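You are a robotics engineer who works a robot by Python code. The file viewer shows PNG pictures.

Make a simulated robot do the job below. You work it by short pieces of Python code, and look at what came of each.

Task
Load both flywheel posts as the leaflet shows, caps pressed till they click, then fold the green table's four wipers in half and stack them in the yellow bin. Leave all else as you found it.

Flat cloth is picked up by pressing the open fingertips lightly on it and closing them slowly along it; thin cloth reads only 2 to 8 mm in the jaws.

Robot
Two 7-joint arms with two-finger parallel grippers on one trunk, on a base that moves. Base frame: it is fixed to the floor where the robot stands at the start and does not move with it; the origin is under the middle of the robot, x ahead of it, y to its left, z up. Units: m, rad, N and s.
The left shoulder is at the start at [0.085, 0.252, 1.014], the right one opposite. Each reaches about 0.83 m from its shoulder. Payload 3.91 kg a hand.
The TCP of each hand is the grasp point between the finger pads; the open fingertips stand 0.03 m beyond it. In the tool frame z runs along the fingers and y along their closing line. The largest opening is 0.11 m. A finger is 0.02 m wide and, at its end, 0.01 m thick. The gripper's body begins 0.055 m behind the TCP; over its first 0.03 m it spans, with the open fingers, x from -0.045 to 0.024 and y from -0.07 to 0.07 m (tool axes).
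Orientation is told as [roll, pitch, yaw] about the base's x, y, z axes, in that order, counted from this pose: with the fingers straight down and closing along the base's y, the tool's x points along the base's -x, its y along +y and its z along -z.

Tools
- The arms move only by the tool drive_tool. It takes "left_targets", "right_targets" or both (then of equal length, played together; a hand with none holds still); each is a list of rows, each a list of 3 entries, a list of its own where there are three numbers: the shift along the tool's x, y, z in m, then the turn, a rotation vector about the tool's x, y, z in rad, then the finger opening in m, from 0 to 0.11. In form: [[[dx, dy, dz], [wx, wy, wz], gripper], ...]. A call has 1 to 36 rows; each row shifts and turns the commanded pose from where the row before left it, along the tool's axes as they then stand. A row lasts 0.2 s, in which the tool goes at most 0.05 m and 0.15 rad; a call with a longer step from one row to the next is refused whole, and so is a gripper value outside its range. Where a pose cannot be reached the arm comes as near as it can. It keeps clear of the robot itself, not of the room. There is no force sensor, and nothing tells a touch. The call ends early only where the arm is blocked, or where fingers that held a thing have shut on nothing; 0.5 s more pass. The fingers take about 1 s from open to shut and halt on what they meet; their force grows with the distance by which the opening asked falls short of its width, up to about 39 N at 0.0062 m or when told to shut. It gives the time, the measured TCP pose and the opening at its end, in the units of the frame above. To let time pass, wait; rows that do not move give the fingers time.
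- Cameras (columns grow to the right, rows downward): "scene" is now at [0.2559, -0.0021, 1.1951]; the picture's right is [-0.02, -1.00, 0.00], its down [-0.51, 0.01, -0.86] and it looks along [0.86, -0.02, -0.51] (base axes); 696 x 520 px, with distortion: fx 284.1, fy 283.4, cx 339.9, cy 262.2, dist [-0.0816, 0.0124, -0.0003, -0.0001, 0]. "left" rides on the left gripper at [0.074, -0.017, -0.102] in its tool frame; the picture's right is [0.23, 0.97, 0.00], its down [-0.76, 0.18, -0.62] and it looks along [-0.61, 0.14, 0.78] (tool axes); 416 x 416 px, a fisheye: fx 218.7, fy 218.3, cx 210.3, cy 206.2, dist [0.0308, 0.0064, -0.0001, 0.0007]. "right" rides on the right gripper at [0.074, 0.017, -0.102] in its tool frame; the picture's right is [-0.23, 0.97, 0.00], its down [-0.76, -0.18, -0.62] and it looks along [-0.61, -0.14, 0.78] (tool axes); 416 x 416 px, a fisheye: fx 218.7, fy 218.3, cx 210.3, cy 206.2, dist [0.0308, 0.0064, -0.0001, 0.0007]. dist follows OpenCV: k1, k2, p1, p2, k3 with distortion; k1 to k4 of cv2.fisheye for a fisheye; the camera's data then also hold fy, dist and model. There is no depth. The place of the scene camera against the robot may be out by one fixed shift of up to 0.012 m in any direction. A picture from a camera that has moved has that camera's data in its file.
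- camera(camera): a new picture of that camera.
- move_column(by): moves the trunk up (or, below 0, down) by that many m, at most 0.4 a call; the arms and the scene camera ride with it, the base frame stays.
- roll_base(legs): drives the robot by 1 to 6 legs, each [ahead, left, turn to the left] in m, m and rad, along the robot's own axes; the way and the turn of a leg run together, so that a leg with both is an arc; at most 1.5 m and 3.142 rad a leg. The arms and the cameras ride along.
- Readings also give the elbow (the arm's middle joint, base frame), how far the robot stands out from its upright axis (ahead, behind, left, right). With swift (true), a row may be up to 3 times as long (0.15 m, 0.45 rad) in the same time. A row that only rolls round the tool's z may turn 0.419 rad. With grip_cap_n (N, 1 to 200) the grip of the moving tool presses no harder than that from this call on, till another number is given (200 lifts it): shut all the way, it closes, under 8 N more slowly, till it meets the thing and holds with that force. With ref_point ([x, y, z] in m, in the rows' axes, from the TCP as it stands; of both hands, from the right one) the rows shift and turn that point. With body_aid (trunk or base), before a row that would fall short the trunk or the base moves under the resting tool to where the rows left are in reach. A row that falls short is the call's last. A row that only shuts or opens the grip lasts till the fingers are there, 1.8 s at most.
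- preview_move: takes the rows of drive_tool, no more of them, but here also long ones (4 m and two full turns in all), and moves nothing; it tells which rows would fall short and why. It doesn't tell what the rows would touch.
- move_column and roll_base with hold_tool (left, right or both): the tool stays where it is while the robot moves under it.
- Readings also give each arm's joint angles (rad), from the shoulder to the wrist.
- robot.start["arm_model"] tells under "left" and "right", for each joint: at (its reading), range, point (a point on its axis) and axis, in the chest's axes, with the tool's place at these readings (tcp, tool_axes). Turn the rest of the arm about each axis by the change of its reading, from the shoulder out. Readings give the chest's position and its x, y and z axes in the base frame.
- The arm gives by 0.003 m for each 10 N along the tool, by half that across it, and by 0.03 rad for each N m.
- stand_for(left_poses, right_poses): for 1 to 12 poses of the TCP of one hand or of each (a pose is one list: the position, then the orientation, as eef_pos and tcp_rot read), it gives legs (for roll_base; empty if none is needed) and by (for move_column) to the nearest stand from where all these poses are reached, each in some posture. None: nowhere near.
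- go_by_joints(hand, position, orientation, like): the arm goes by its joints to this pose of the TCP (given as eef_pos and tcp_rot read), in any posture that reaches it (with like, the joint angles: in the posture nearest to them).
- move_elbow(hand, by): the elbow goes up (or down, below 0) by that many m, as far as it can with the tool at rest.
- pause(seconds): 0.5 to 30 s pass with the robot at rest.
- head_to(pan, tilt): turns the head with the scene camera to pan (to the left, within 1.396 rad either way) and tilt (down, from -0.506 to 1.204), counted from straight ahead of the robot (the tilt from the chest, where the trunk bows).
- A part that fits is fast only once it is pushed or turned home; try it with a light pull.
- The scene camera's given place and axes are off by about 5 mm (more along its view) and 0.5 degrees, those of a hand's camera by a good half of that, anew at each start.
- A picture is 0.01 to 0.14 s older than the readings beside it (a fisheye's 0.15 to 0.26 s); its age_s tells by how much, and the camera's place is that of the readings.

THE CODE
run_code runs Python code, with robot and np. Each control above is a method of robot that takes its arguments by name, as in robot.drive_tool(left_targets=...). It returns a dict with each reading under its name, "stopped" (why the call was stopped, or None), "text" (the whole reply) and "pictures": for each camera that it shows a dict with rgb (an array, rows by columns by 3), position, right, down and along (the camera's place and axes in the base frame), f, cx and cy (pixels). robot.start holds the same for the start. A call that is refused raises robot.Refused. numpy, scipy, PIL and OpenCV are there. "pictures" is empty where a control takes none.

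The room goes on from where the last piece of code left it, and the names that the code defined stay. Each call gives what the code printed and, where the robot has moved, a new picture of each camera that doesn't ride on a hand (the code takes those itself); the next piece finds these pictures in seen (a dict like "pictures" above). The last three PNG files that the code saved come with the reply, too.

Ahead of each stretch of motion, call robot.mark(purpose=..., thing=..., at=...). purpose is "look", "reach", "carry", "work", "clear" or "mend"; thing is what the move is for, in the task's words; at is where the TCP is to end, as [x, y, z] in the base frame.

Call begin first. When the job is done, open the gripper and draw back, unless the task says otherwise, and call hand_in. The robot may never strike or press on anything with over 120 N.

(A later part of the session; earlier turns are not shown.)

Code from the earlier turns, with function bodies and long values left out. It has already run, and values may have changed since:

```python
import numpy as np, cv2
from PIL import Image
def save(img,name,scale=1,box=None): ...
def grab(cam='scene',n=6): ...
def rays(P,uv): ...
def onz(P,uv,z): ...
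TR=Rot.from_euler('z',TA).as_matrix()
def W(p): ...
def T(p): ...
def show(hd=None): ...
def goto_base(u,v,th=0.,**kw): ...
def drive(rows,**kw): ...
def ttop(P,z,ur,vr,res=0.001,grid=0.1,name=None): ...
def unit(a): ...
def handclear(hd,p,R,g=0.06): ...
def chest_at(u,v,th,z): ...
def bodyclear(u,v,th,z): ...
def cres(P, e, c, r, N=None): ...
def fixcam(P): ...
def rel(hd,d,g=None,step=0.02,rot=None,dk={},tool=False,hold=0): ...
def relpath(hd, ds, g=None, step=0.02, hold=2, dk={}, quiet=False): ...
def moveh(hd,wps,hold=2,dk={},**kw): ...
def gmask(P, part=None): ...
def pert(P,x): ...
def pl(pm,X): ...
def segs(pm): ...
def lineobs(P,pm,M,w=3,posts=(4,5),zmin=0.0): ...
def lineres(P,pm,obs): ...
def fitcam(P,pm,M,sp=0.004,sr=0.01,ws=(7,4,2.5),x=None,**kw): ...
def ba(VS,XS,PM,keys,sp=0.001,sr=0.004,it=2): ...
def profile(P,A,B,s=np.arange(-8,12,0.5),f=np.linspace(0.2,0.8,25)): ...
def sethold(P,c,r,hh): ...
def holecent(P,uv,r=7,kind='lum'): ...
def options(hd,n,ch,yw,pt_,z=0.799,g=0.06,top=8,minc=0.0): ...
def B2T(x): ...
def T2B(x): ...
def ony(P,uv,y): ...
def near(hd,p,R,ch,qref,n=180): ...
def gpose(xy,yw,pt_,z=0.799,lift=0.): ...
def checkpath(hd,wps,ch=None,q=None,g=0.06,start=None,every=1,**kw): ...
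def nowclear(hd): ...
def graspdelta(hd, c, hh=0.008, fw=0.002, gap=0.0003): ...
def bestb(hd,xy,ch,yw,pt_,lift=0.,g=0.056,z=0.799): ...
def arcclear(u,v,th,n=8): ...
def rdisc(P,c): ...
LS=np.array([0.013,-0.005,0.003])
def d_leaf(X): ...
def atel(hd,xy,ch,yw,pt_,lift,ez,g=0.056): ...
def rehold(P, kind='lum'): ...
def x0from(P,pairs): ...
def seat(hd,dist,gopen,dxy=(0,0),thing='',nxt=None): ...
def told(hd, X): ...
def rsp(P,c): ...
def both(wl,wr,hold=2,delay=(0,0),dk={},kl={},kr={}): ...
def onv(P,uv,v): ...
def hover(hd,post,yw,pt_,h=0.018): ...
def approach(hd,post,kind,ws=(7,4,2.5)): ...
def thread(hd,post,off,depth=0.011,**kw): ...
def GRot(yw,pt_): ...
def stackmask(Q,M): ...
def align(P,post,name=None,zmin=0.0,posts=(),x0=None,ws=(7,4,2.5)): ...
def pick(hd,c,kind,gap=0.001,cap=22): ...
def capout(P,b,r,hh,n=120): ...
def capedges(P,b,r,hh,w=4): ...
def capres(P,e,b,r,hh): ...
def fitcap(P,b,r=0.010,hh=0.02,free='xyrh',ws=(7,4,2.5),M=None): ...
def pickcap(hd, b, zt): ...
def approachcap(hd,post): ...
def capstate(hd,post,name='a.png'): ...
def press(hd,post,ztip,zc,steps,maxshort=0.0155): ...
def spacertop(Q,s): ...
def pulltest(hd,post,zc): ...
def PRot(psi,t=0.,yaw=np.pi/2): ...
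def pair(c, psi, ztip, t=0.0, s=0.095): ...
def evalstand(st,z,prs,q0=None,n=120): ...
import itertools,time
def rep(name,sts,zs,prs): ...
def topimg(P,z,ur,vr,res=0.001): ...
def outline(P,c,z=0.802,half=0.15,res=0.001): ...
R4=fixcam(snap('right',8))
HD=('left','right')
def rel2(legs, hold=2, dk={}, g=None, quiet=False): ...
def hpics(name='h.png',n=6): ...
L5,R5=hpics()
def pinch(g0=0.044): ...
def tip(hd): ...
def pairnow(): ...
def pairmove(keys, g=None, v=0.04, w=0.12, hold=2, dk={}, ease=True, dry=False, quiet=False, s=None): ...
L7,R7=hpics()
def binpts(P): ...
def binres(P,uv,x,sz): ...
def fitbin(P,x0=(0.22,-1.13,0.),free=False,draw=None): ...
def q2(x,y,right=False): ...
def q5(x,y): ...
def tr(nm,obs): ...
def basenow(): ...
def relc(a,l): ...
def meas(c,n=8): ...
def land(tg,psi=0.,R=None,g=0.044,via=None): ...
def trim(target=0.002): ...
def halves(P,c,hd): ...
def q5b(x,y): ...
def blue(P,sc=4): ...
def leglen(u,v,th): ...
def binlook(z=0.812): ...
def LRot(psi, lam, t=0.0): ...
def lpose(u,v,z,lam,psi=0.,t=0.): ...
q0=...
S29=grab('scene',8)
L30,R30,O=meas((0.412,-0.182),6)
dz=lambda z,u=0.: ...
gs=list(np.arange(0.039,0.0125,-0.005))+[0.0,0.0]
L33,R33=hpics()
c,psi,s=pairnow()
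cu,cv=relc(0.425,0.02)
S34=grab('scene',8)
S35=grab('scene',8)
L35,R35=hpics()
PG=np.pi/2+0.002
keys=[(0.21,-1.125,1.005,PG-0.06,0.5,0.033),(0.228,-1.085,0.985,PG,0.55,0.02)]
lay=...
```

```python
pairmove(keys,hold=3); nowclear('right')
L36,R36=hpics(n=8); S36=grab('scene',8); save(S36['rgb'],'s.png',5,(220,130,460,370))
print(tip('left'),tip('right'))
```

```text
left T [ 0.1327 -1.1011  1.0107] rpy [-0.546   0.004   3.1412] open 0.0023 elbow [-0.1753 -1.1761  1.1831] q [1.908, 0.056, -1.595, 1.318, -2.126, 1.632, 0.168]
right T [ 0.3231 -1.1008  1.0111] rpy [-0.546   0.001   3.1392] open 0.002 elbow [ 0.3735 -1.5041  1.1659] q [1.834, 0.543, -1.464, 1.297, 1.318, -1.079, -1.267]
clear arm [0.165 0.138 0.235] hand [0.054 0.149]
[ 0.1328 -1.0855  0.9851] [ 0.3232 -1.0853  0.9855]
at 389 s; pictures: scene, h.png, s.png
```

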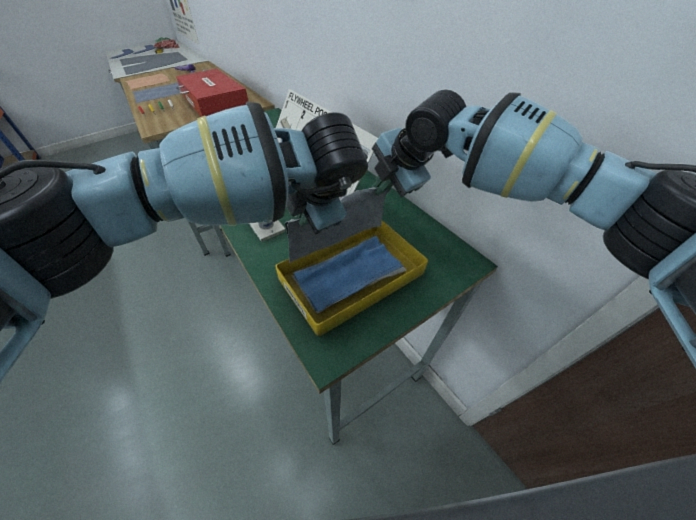

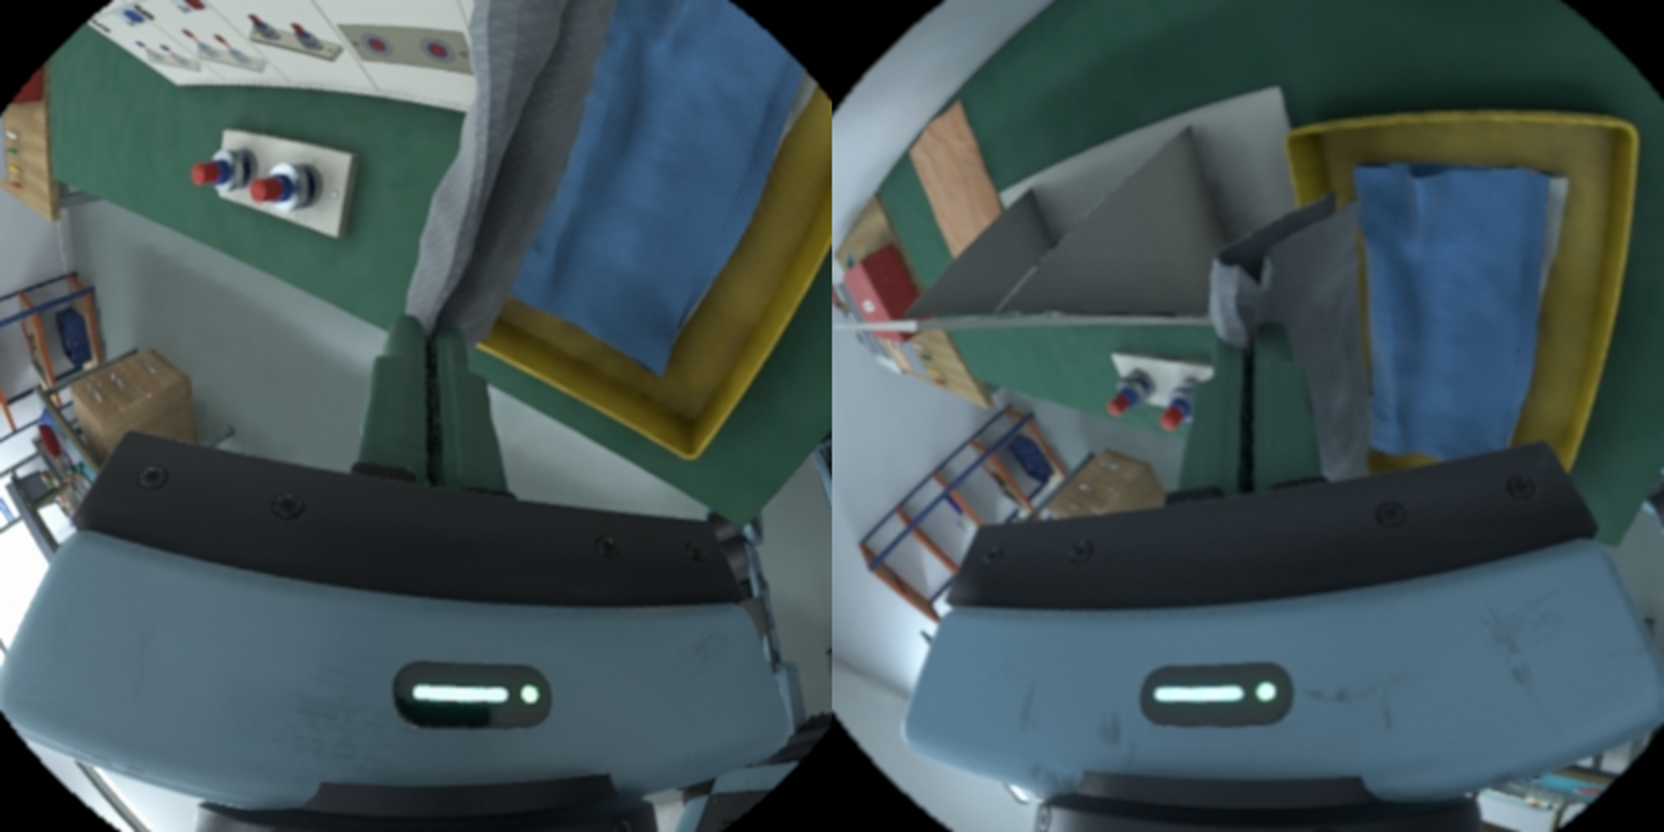

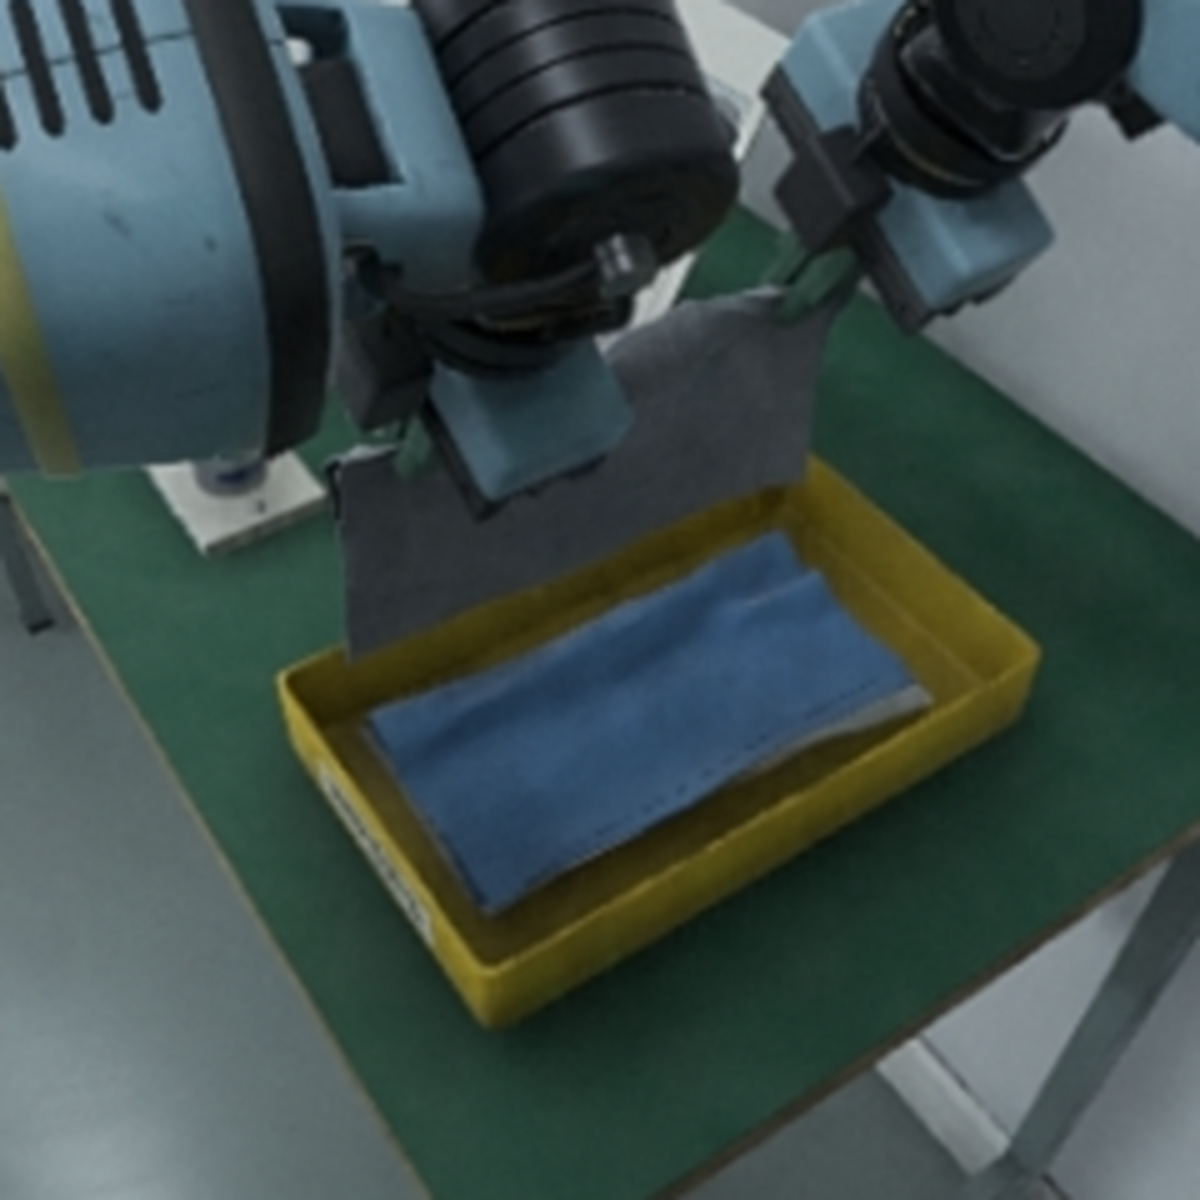

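```python
lay=[(0.228,-1.069,0.952,PG,0.55,0.016),(0.228,-1.069,0.942,PG,0.55,0.008),(0.228,-1.081,0.931,PG,0.53,0.01),(0.228,-1.127,0.884,PG,0.47,0.013),(0.228,-1.165,0.845,PG,0.4,0.013),(0.228,-1.181,0.829,PG,0.36,0.009)]
pairmove(lay,hold=2); print(tip('left'),tip('right'))
L37,R37,S37=binlook(0.818)
```

```text
left T [ 0.1333 -1.1909  0.8565] rpy [-0.366 -0.007 -3.14 ] open 0.0023 elbow [-0.1627 -1.2004  1.095 ] q [1.641, -0.016, -1.686, 1.321, -2.175, 1.517, 0.33]
right T [ 0.3237 -1.191   0.8565] rpy [-0.367  0.    -3.137] open 0.002 elbow [ 0.391  -1.5519  1.1069] q [1.616, 0.672, -1.567, 1.457, 1.211, -1.009, -1.201]
[ 0.1331 -1.1802  0.8285] [ 0.3236 -1.1802  0.8285]
at 393 s; pictures: scene, h.png, s.png, a.png
```

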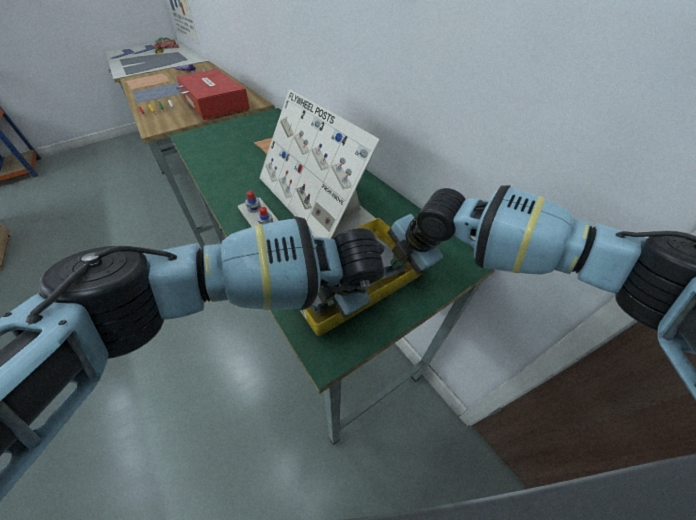

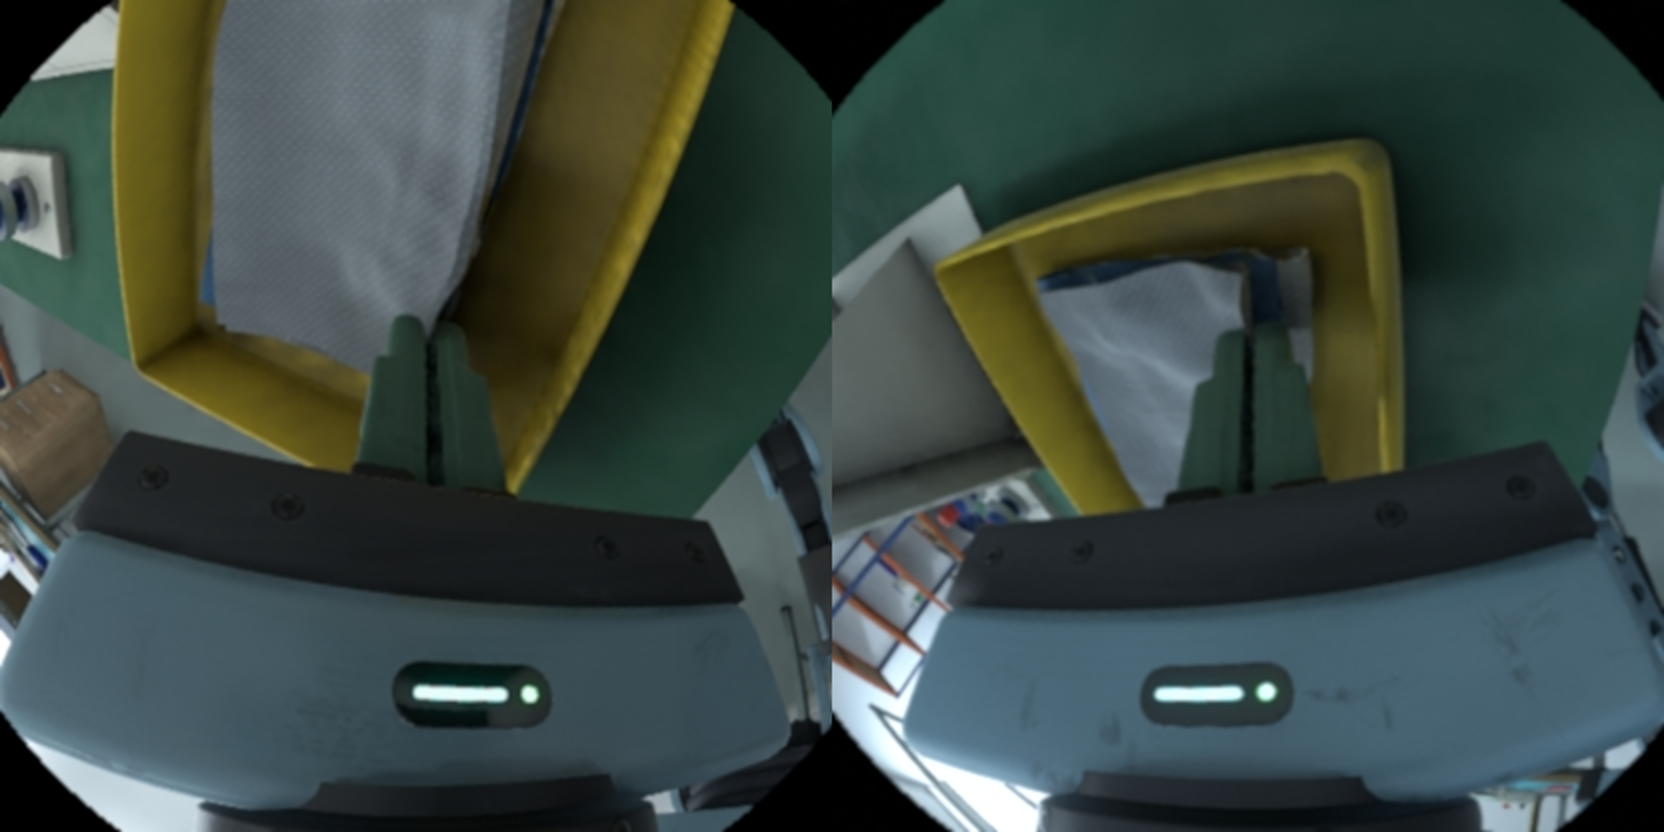

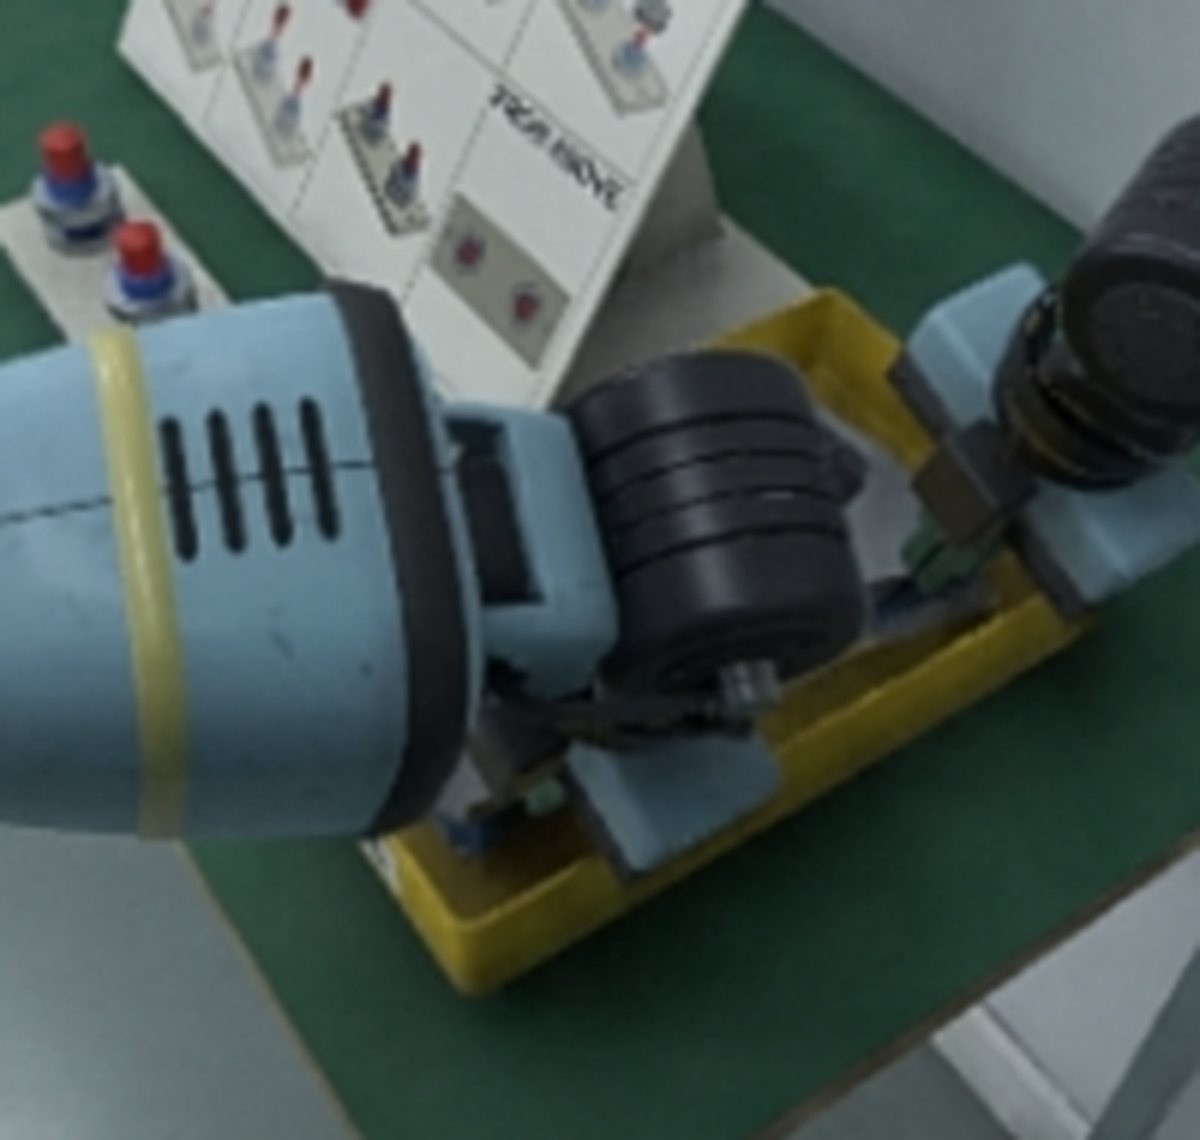

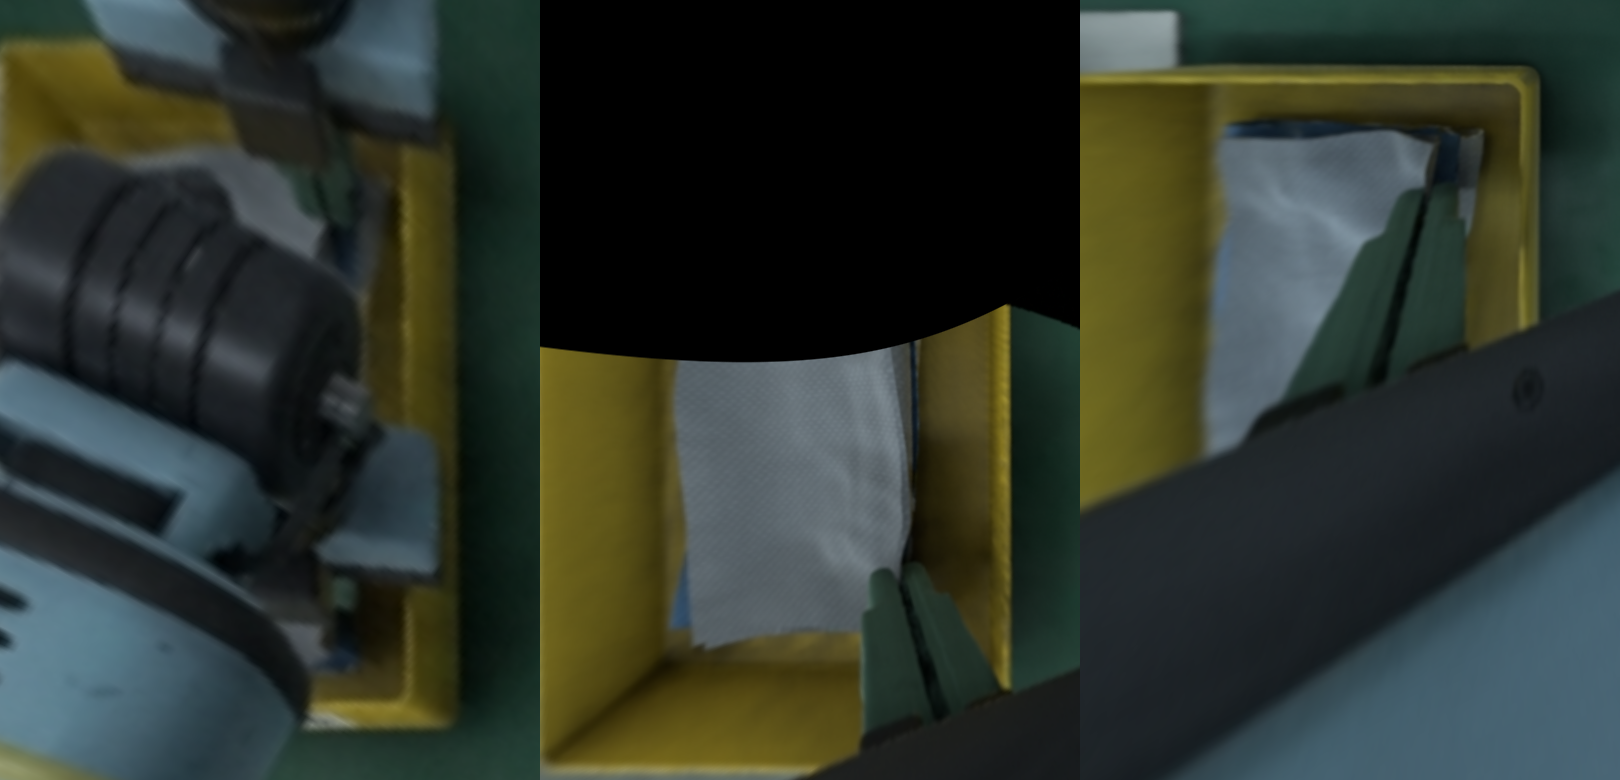

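```python
robot.mark(purpose='clear',thing='folded grey wiper in the yellow bin',at=W([0.31,-1.19,0.96]).tolist())
drive({hd:[[[0,0,0],[0,0,0],0.022]] for hd in HD})
c,psi,s=pairnow()
pairmove([(c[0],c[1]-0.003,0.86,psi,0.32,0.014),(c[0]-0.015,c[1]-0.005,0.93,psi-0.05,0.2,0.03)],hold=2,g=0.03)
L38,R38,S38=binlook(0.818)
```

```text
left T [ 0.1169 -1.1865  0.9595] rpy [-0.199   0.005   3.0962] open 0.0293 elbow [-0.1901 -1.1727  1.1409] q [1.768, 0.098, -1.504, 1.456, -1.932, 1.639, 0.208]
right T [ 0.3072 -1.196   0.9595] rpy [-0.196   0.003   3.0992] open 0.0293 elbow [ 0.3892 -1.5294  1.1599] q [1.808, 0.632, -1.529, 1.491, 1.393, -1.356, -1.143]
at 395 s; pictures: scene, h.png, s.png, a.png
```

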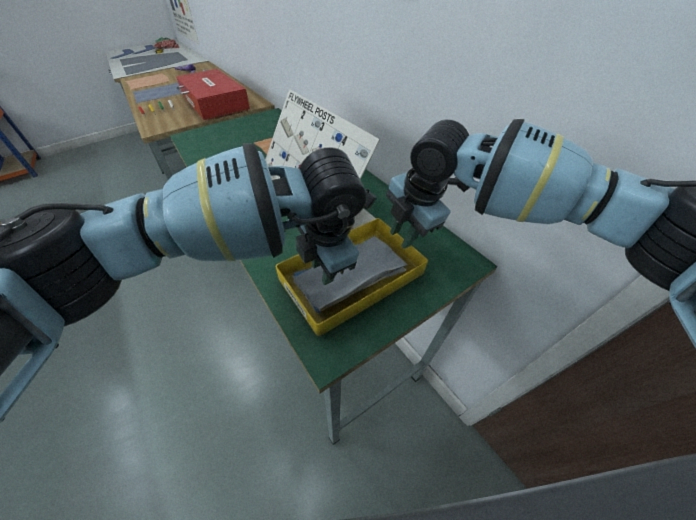

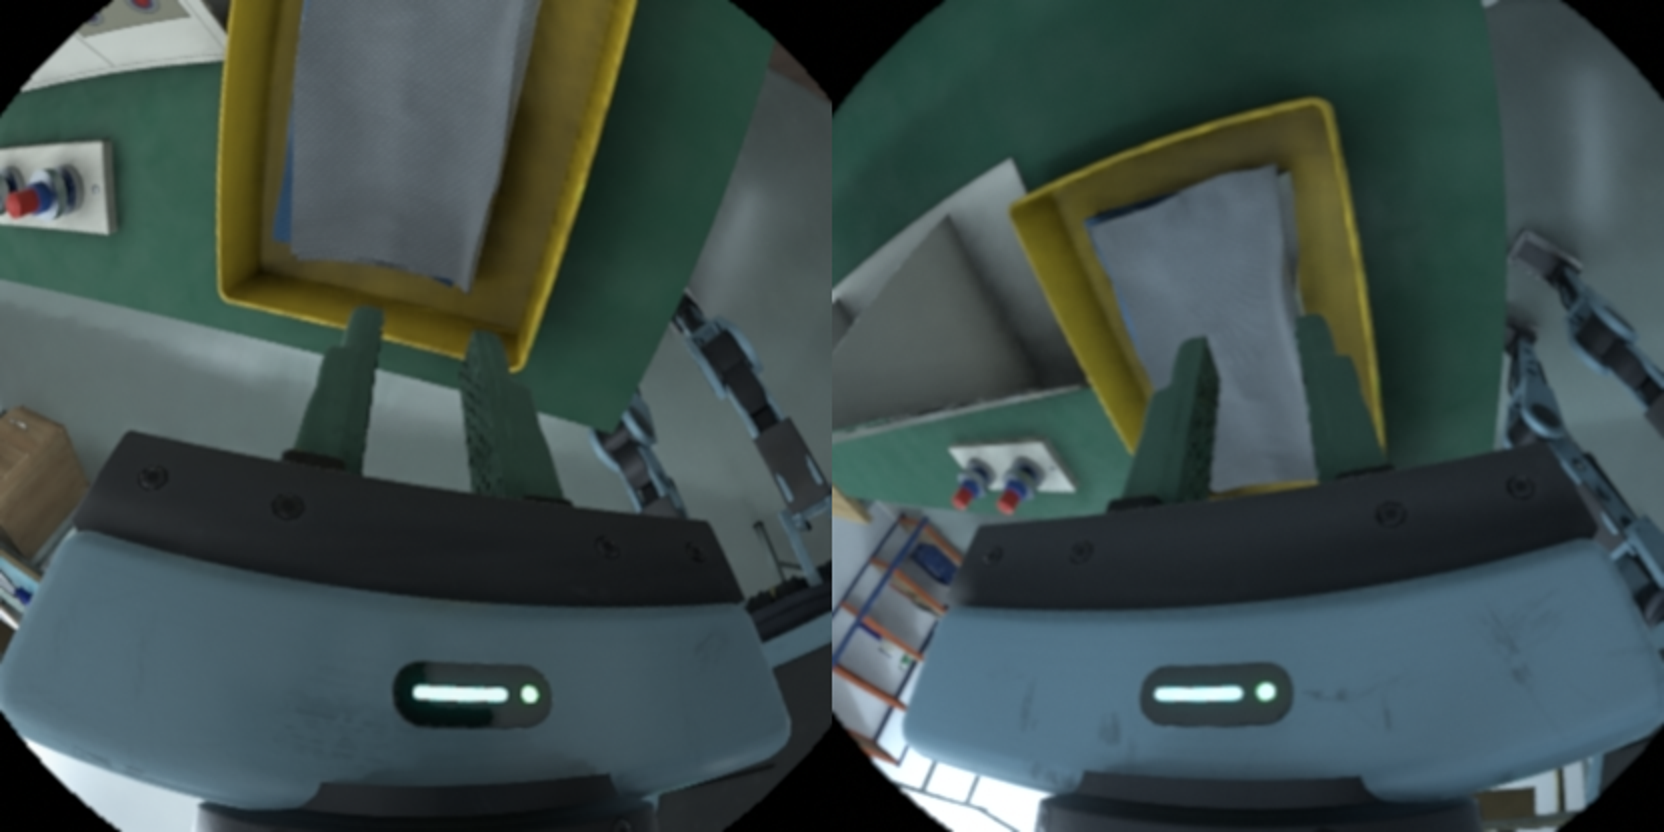

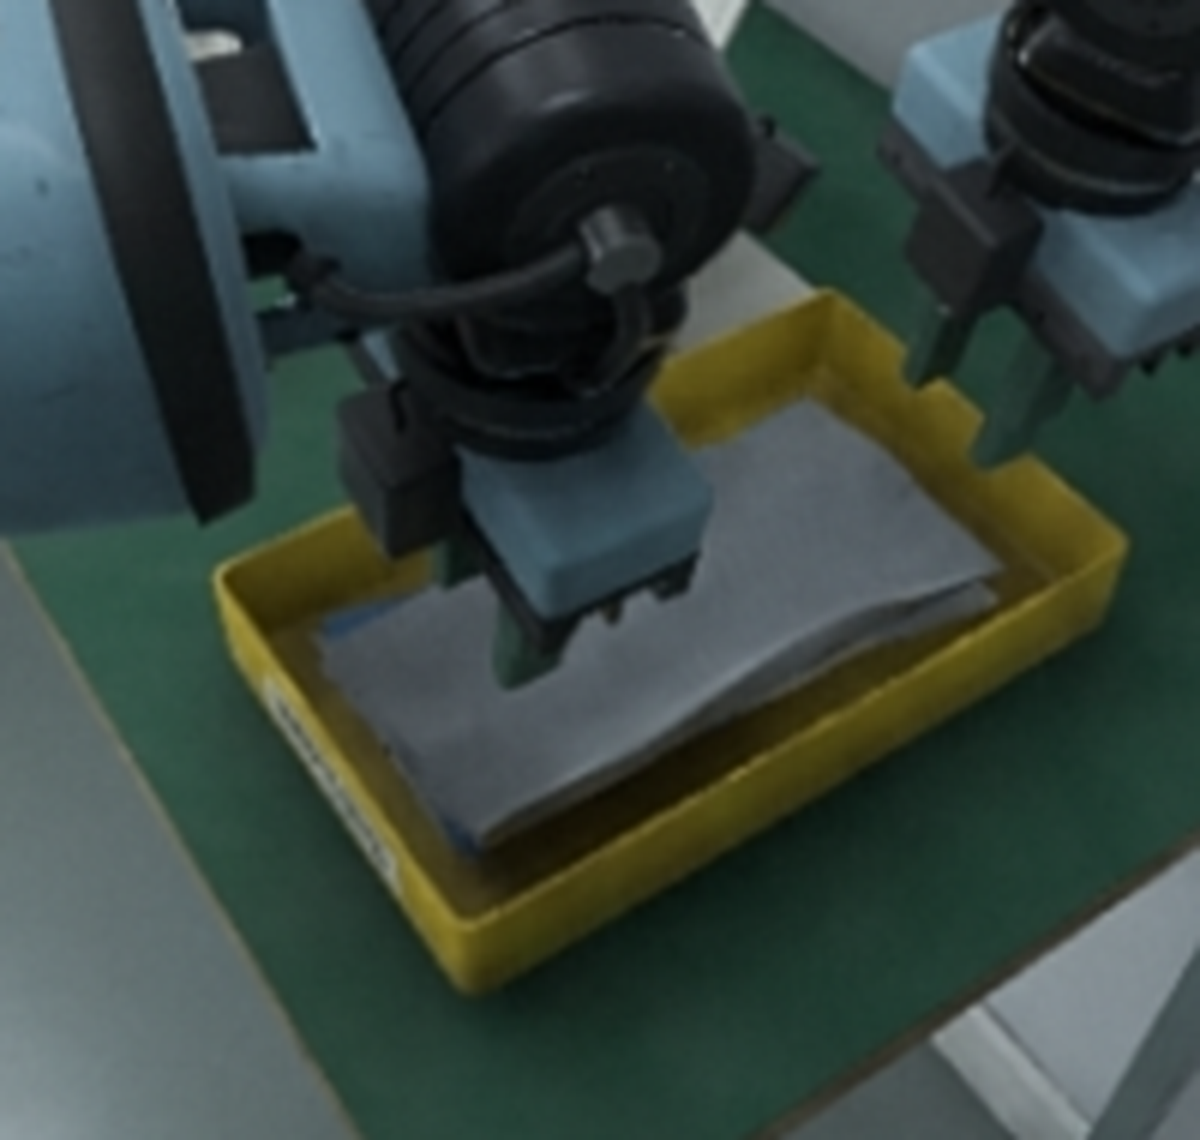

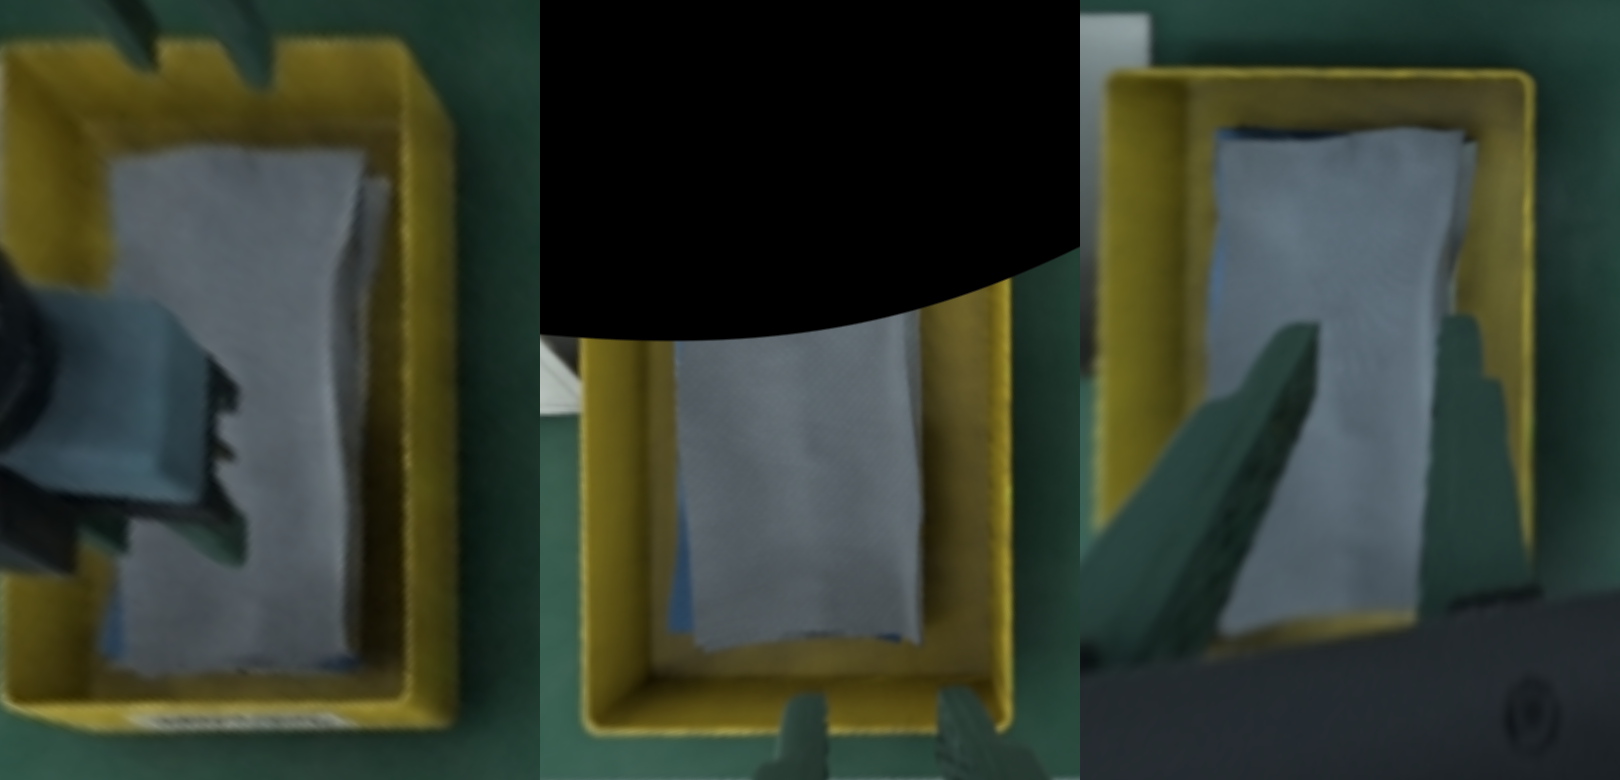

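```python
print('corner',tr('leaf corner',[(R4,q2(1093,217,1)),(R7,q2(1212,169,1))]),T(onz(R4,q2(1093,217,1),0.80)),T(onz(R5,q2(1057,267,1),0.80)))
# board's left edge: rays against the board's plane
a=np.array([0.203,0,0.808]); e=unit(np.array([0.157,0,0.263])); nrm=np.array([e[2],0,-e[0]])
for P,pts in((R7,[(1212,169),(1100,208),(965,275),(834,358)]),(R4,[(1093,217),(975,290),(834,372)])):
    for p in pts:
        d=rays(P,q2(*p,1))[0]@TR; o=T(P['position']); print(np.round(o+d*((a-o)@nrm)/(d@nrm),3),end=' ')
    print()
print('orange front right',T(onz(R7,q2(1130,217,1),0.80)),T(onz(R4,q2(975,313,1),0.80)),'left edge',T(onz(R30,q2(1590,158,1),0.80)),T(onz(R30,q2(1230,177,1),0.80)),T(onz(R30,q2(898,290,1),0.80)))
o,_=outline(S29,(0.418,-0.45)); print({k:np.round(v,3) for k,v in o.items()})
print(LS)
for lam in(0.25,0.3,0.35,0.4):
  for vr in(-0.54,):
    best=[]
    for st in itertools.product((-0.21,-0.19,-0.17,-0.15,-0.13),(-0.34,-0.31,-0.28,-0.25,-0.22),(-0.15,-0.25,-0.35,-0.45)):
        if min(bodyclear(*st,1.2))<0.04 or np.hypot(st[0]-0.04,st[1]+0.02)<0.33: continue
        ch=chest_at(*st,1.2); ok=True; out={}
        for hd,v in(('left',vr+0.19),('right',vr)):
            q=q0[hd]; m=[]
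            for (u,dv,z) in((st[0]+0.45,0.15,0.93),(0.36,0.10,0.9),(0.412,0.04,0.86),(0.412,0,0.83),(0.412,0,0.8),(0.412,0.02,0.86),(0.41,0.1,0.94)):
                p,R=lpose(u,v+dv,z,lam); x=near(hd,p,R,ch,q,90)
                if x is None: ok=False; break
                q=x[0]; m.append([x[2][0],handclear(hd,p,R,0.044)[0],x[3]])
            if not ok: break
            out[hd]=np.min(m,0)
        if ok: best.append((out['right'][0],out['right'][1],min(out['left'][2],out['right'][2]),st))
    best.sort(reverse=True); print('lam',lam,'v',vr,[(np.round(b[:3],3).tolist(),b[3]) for b in best[:6]])
```

```text
leaf corner [ 0.2136 -0.5989  0.77  ] [array([1.7, 1.5]), array([-0.9, -1. ])]
corner [ 0.2136 -0.5989  0.77  ] [ 0.2023 -0.6045  0.8   ] [ 0.202  -0.6059  0.8   ]
[ 0.2   -0.6    0.803] [ 0.248 -0.602  0.884] [ 0.296 -0.602  0.964] [ 0.341 -0.603  1.039] 
[ 0.201 -0.605  0.804] [ 0.23  -0.603  0.854] [ 0.257 -0.608  0.899] 
orange front right [ 0.2826 -0.5771  0.8   ] [ 0.2813 -0.582   0.8   ] left edge [ 0.2907 -0.3315  0.8   ] [ 0.4066 -0.3364  0.8   ] [ 0.5369 -0.3384  0.8   ]
{'back': array([0.529, 0.534, 0.531, 0.523, 0.548, 0.54 , 0.54 ,   nan, 0.553,   nan, 0.533,   nan]), 'front': array([0.288, 0.292, 0.293, 0.293, 0.292, 0.291, 0.29 , 0.29 , 0.29 , 0.289, 0.286, 0.284]), 'left': array([-0.328,    nan, -0.331,    nan, -0.303,    nan, -0.34 , -0.343, -0.341, -0.321, -0.32 , -0.319]), 'right': array([-0.563,    nan,    nan, -0.579, -0.581, -0.581, -0.58 , -0.577, -0.576, -0.574, -0.572, -0.572])}
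[ 0.013 -0.005  0.003]
lam 0.25 v -0.54 [([0.025, 0.025, 0.253], (-0.21, -0.25, -0.15)), ([0.022, 0.025, 0.273], (-0.21, -0.28, -0.15)), ([0.02, 0.025, 0.193], (-0.21, -0.31, -0.15)), ([0.014, 0.025, 0.067], (-0.15, -0.31, -0.35)), ([0.011, 0.025, 0.259], (-0.17, -0.28, -0.25)), ([0.009, 0.025, 0.19], (-0.17, -0.31, -0.25))]
lam 0.3 v -0.54 [([0.034, 0.031, 0.214], (-0.21, -0.25, -0.15)), ([0.031, 0.031, 0.234], (-0.21, -0.28, -0.15)), ([0.023, 0.031, 0.028], (-0.15, -0.31, -0.35)), ([0.02, 0.031, 0.221], (-0.17, -0.28, -0.25)), ([0.018, 0.031, 0.152], (-0.17, -0.31, -0.25)), ([0.017, 0.031, 0.032], (-0.17, -0.34, -0.25))]
lam 0.35 v -0.54 [([0.043, 0.033, 0.228], (-0.21, -0.25, -0.15)), ([0.04, 0.033, 0.195], (-0.21, -0.28, -0.15)), ([0.029, 0.033, 0.214], (-0.17, -0.28, -0.25)), ([0.027, 0.033, 0.113], (-0.17, -0.31, -0.25)), ([0.025, 0.033, 0.195], (-0.19, -0.28, -0.15)), ([0.024, 0.033, 0.213], (-0.19, -0.31, -0.15))]
lam 0.4 v -0.54 [([0.051, 0.038, 0.189], (-0.21, -0.25, -0.15)), ([0.038, 0.038, 0.179], (-0.17, -0.28, -0.25)), ([0.036, 0.038, 0.07], (-0.17, -0.31, -0.25)), ([0.034, 0.038, 0.155], (-0.19, -0.28, -0.15)), ([0.032, 0.038, 0.173], (-0.19, -0.31, -0.15)), ([0.031, 0.038, 0.066], (-0.19, -0.34, -0.15))]
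at 395 s; pictures: none, as the robot has not moved
```

```python
robot.mark(purpose='reach',thing='orange wiper',at=W([0.412,-0.54,0.83]).tolist())
cu,cv=relc(0.445,0.02)
pairmove([(cu,cv,0.93,basenow()[2]+0.2,0.0,0.04)],g=0.044,hold=0)
OST=(-0.19,-0.268,-0.2); print(leglen(*OST)); arcclear(*OST,12)
```

```text
left T [-0.0391 -1.1951  0.9601] rpy [-0.002 -0.002  2.855] open 0.0441 elbow [-0.3411 -1.137   1.1299] q [1.707, 0.565, -1.438, 1.958, -1.744, 1.655, 0.0]
right T [ 0.1432 -1.2473  0.961 ] rpy [-0.002  0.     2.851] open 0.0441 elbow [ 0.3503 -1.476   1.1609] q [1.829, 0.433, -1.567, 1.751, 1.471, -1.548, -0.447]
1.4557837516724037
[-0.21 -1.53] 0.98 [0.25 0.14] [-0.06 -1.11  0.96] 0.286 0.377 [ 0.11 -1.18  0.96] 0.185 0.22
[-0.27 -1.42] 0.87 [0.21 0.11] [-0.08 -1.02  0.96] 0.286 0.381 [ 0.09 -1.11  0.96] 0.164 0.236
[-0.32 -1.31] 0.76 [0.18 0.09] [-0.09 -0.93  0.96] 0.293 0.387 [ 0.07 -1.04  0.96] 0.162 0.224
[-0.35 -1.19] 0.66 [0.19 0.13] [-0.09 -0.85  0.96] 0.294 0.385 [ 0.06 -0.97  0.96] 0.169 0.22
[-0.38 -1.08] 0.55 [0.23 0.2 ] [-0.07 -0.76  0.96] 0.282 0.375 [ 0.06 -0.89  0.96] 0.169 0.225
[-0.39 -0.95] 0.44 [0.26 0.28] [-0.05 -0.67  0.96] 0.262 0.357 [ 0.06 -0.82  0.96] 0.163 0.231
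[-0.39 -0.83] 0.34 [0.27 0.36] [-0.02 -0.59  0.96] 0.234 0.331 [ 0.07 -0.75  0.96] 0.15 0.23
[-0.37 -0.71] 0.23 [0.27 0.44] [ 0.02 -0.51  0.96] 0.219 0.308 [ 0.1  -0.68  0.96] 0.131 0.221
[-0.35 -0.6 ] 0.12 [0.27 0.53] [ 0.06 -0.43  0.96] 0.209 0.297 [ 0.12 -0.61  0.96] 0.107 0.204
[-0.31 -0.48] 0.01 [0.25 0.61] [ 0.12 -0.36  0.96] 0.21 0.298 [ 0.16 -0.55  0.96] 0.087 0.179
[-0.25 -0.37] -0.09 [0.18 0.69] [ 0.18 -0.3   0.96] 0.228 0.31 [ 0.2  -0.49  0.96] 0.102 0.154
[-0.19 -0.27] -0.2 [0.1  0.77] [ 0.25 -0.24  0.96] 0.248 0.262 [ 0.25 -0.43  0.96] 0.107 0.137
at 397 s; pictures: scene
```

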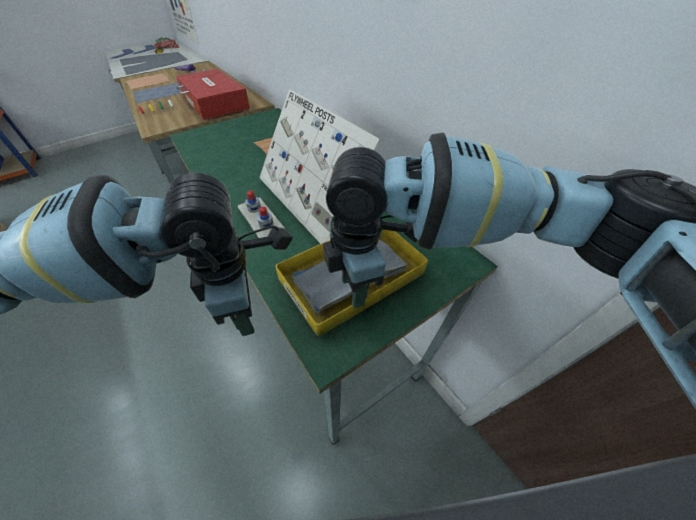

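```python
r=goto_base(*OST); show(); nowclear('right')
L39,R39,O=meas((0.414,-0.46))
S39=grab('scene',8); ttop(S39,0.801,(-0.05,0.6),(-0.8,0.0),res=0.001,grid=0.05,name='b.png')
```

```text
stopped None
base [-0.2022 -0.2603  0.    ] -0.21100000000000002 chest [-0.1781 -0.2652  1.1993] [ 0.9338  0.0642 -0.352 ] [-0.45, 0.064] [0.52, 0.28, 0.47, 0.42]
left T [ 0.235  -0.2399  0.9604] rpy [-0.002 -0.003  1.562] open 0.0441 elbow [0.209  0.0662 1.13  ] q [1.707, 0.564, -1.438, 1.957, -1.744, 1.656, 0.002]
right T [ 0.2348 -0.4296  0.9606] rpy [-0.002  0.     1.556] open 0.0441 elbow [ 0.0702 -0.6907  1.1599] q [1.829, 0.435, -1.567, 1.751, 1.471, -1.548, -0.449]
clear arm [0.152 0.288 0.218] hand [0.121 0.262]
left tip [ 0.235  -0.2398  0.9304]
   back [nan nan nan nan nan nan nan nan nan nan nan nan] 
   front [0.285 0.295   nan   nan   nan   nan   nan   nan   nan   nan   nan   nan] 0.29
   left [-0.315 -0.33  -0.344    nan -0.334 -0.333 -0.331 -0.33  -0.33  -0.33  -0.33  -0.329] -0.33
   right [nan nan nan nan nan nan nan nan nan nan nan nan] 
   mid u [nan nan nan nan nan nan nan nan nan nan nan nan] len nan
right tip [ 0.2349 -0.4296  0.9306]
   back [0.539 0.538 0.538 0.538 0.549 0.549 0.55  0.547 0.536 0.532 0.53  0.527] 0.538
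   front [0.302 0.306 0.294 0.294 0.293 0.292 0.29  0.29  0.29  0.288 0.285 0.282] 0.291
   left [-0.341 -0.342 -0.342 -0.342 -0.341 -0.339 -0.336 -0.335 -0.335 -0.342 -0.341 -0.337] -0.341
   right [-0.574 -0.586 -0.587 -0.588 -0.589 -0.59  -0.588 -0.586 -0.583 -0.581 -0.579 -0.579] -0.586
   mid u [0.42  0.422 0.416 0.416 0.421 0.42  0.42  0.418 0.413 0.41  0.407 0.404] len 0.245
at 409 s; pictures: scene, h.png, a.png, b.png
```

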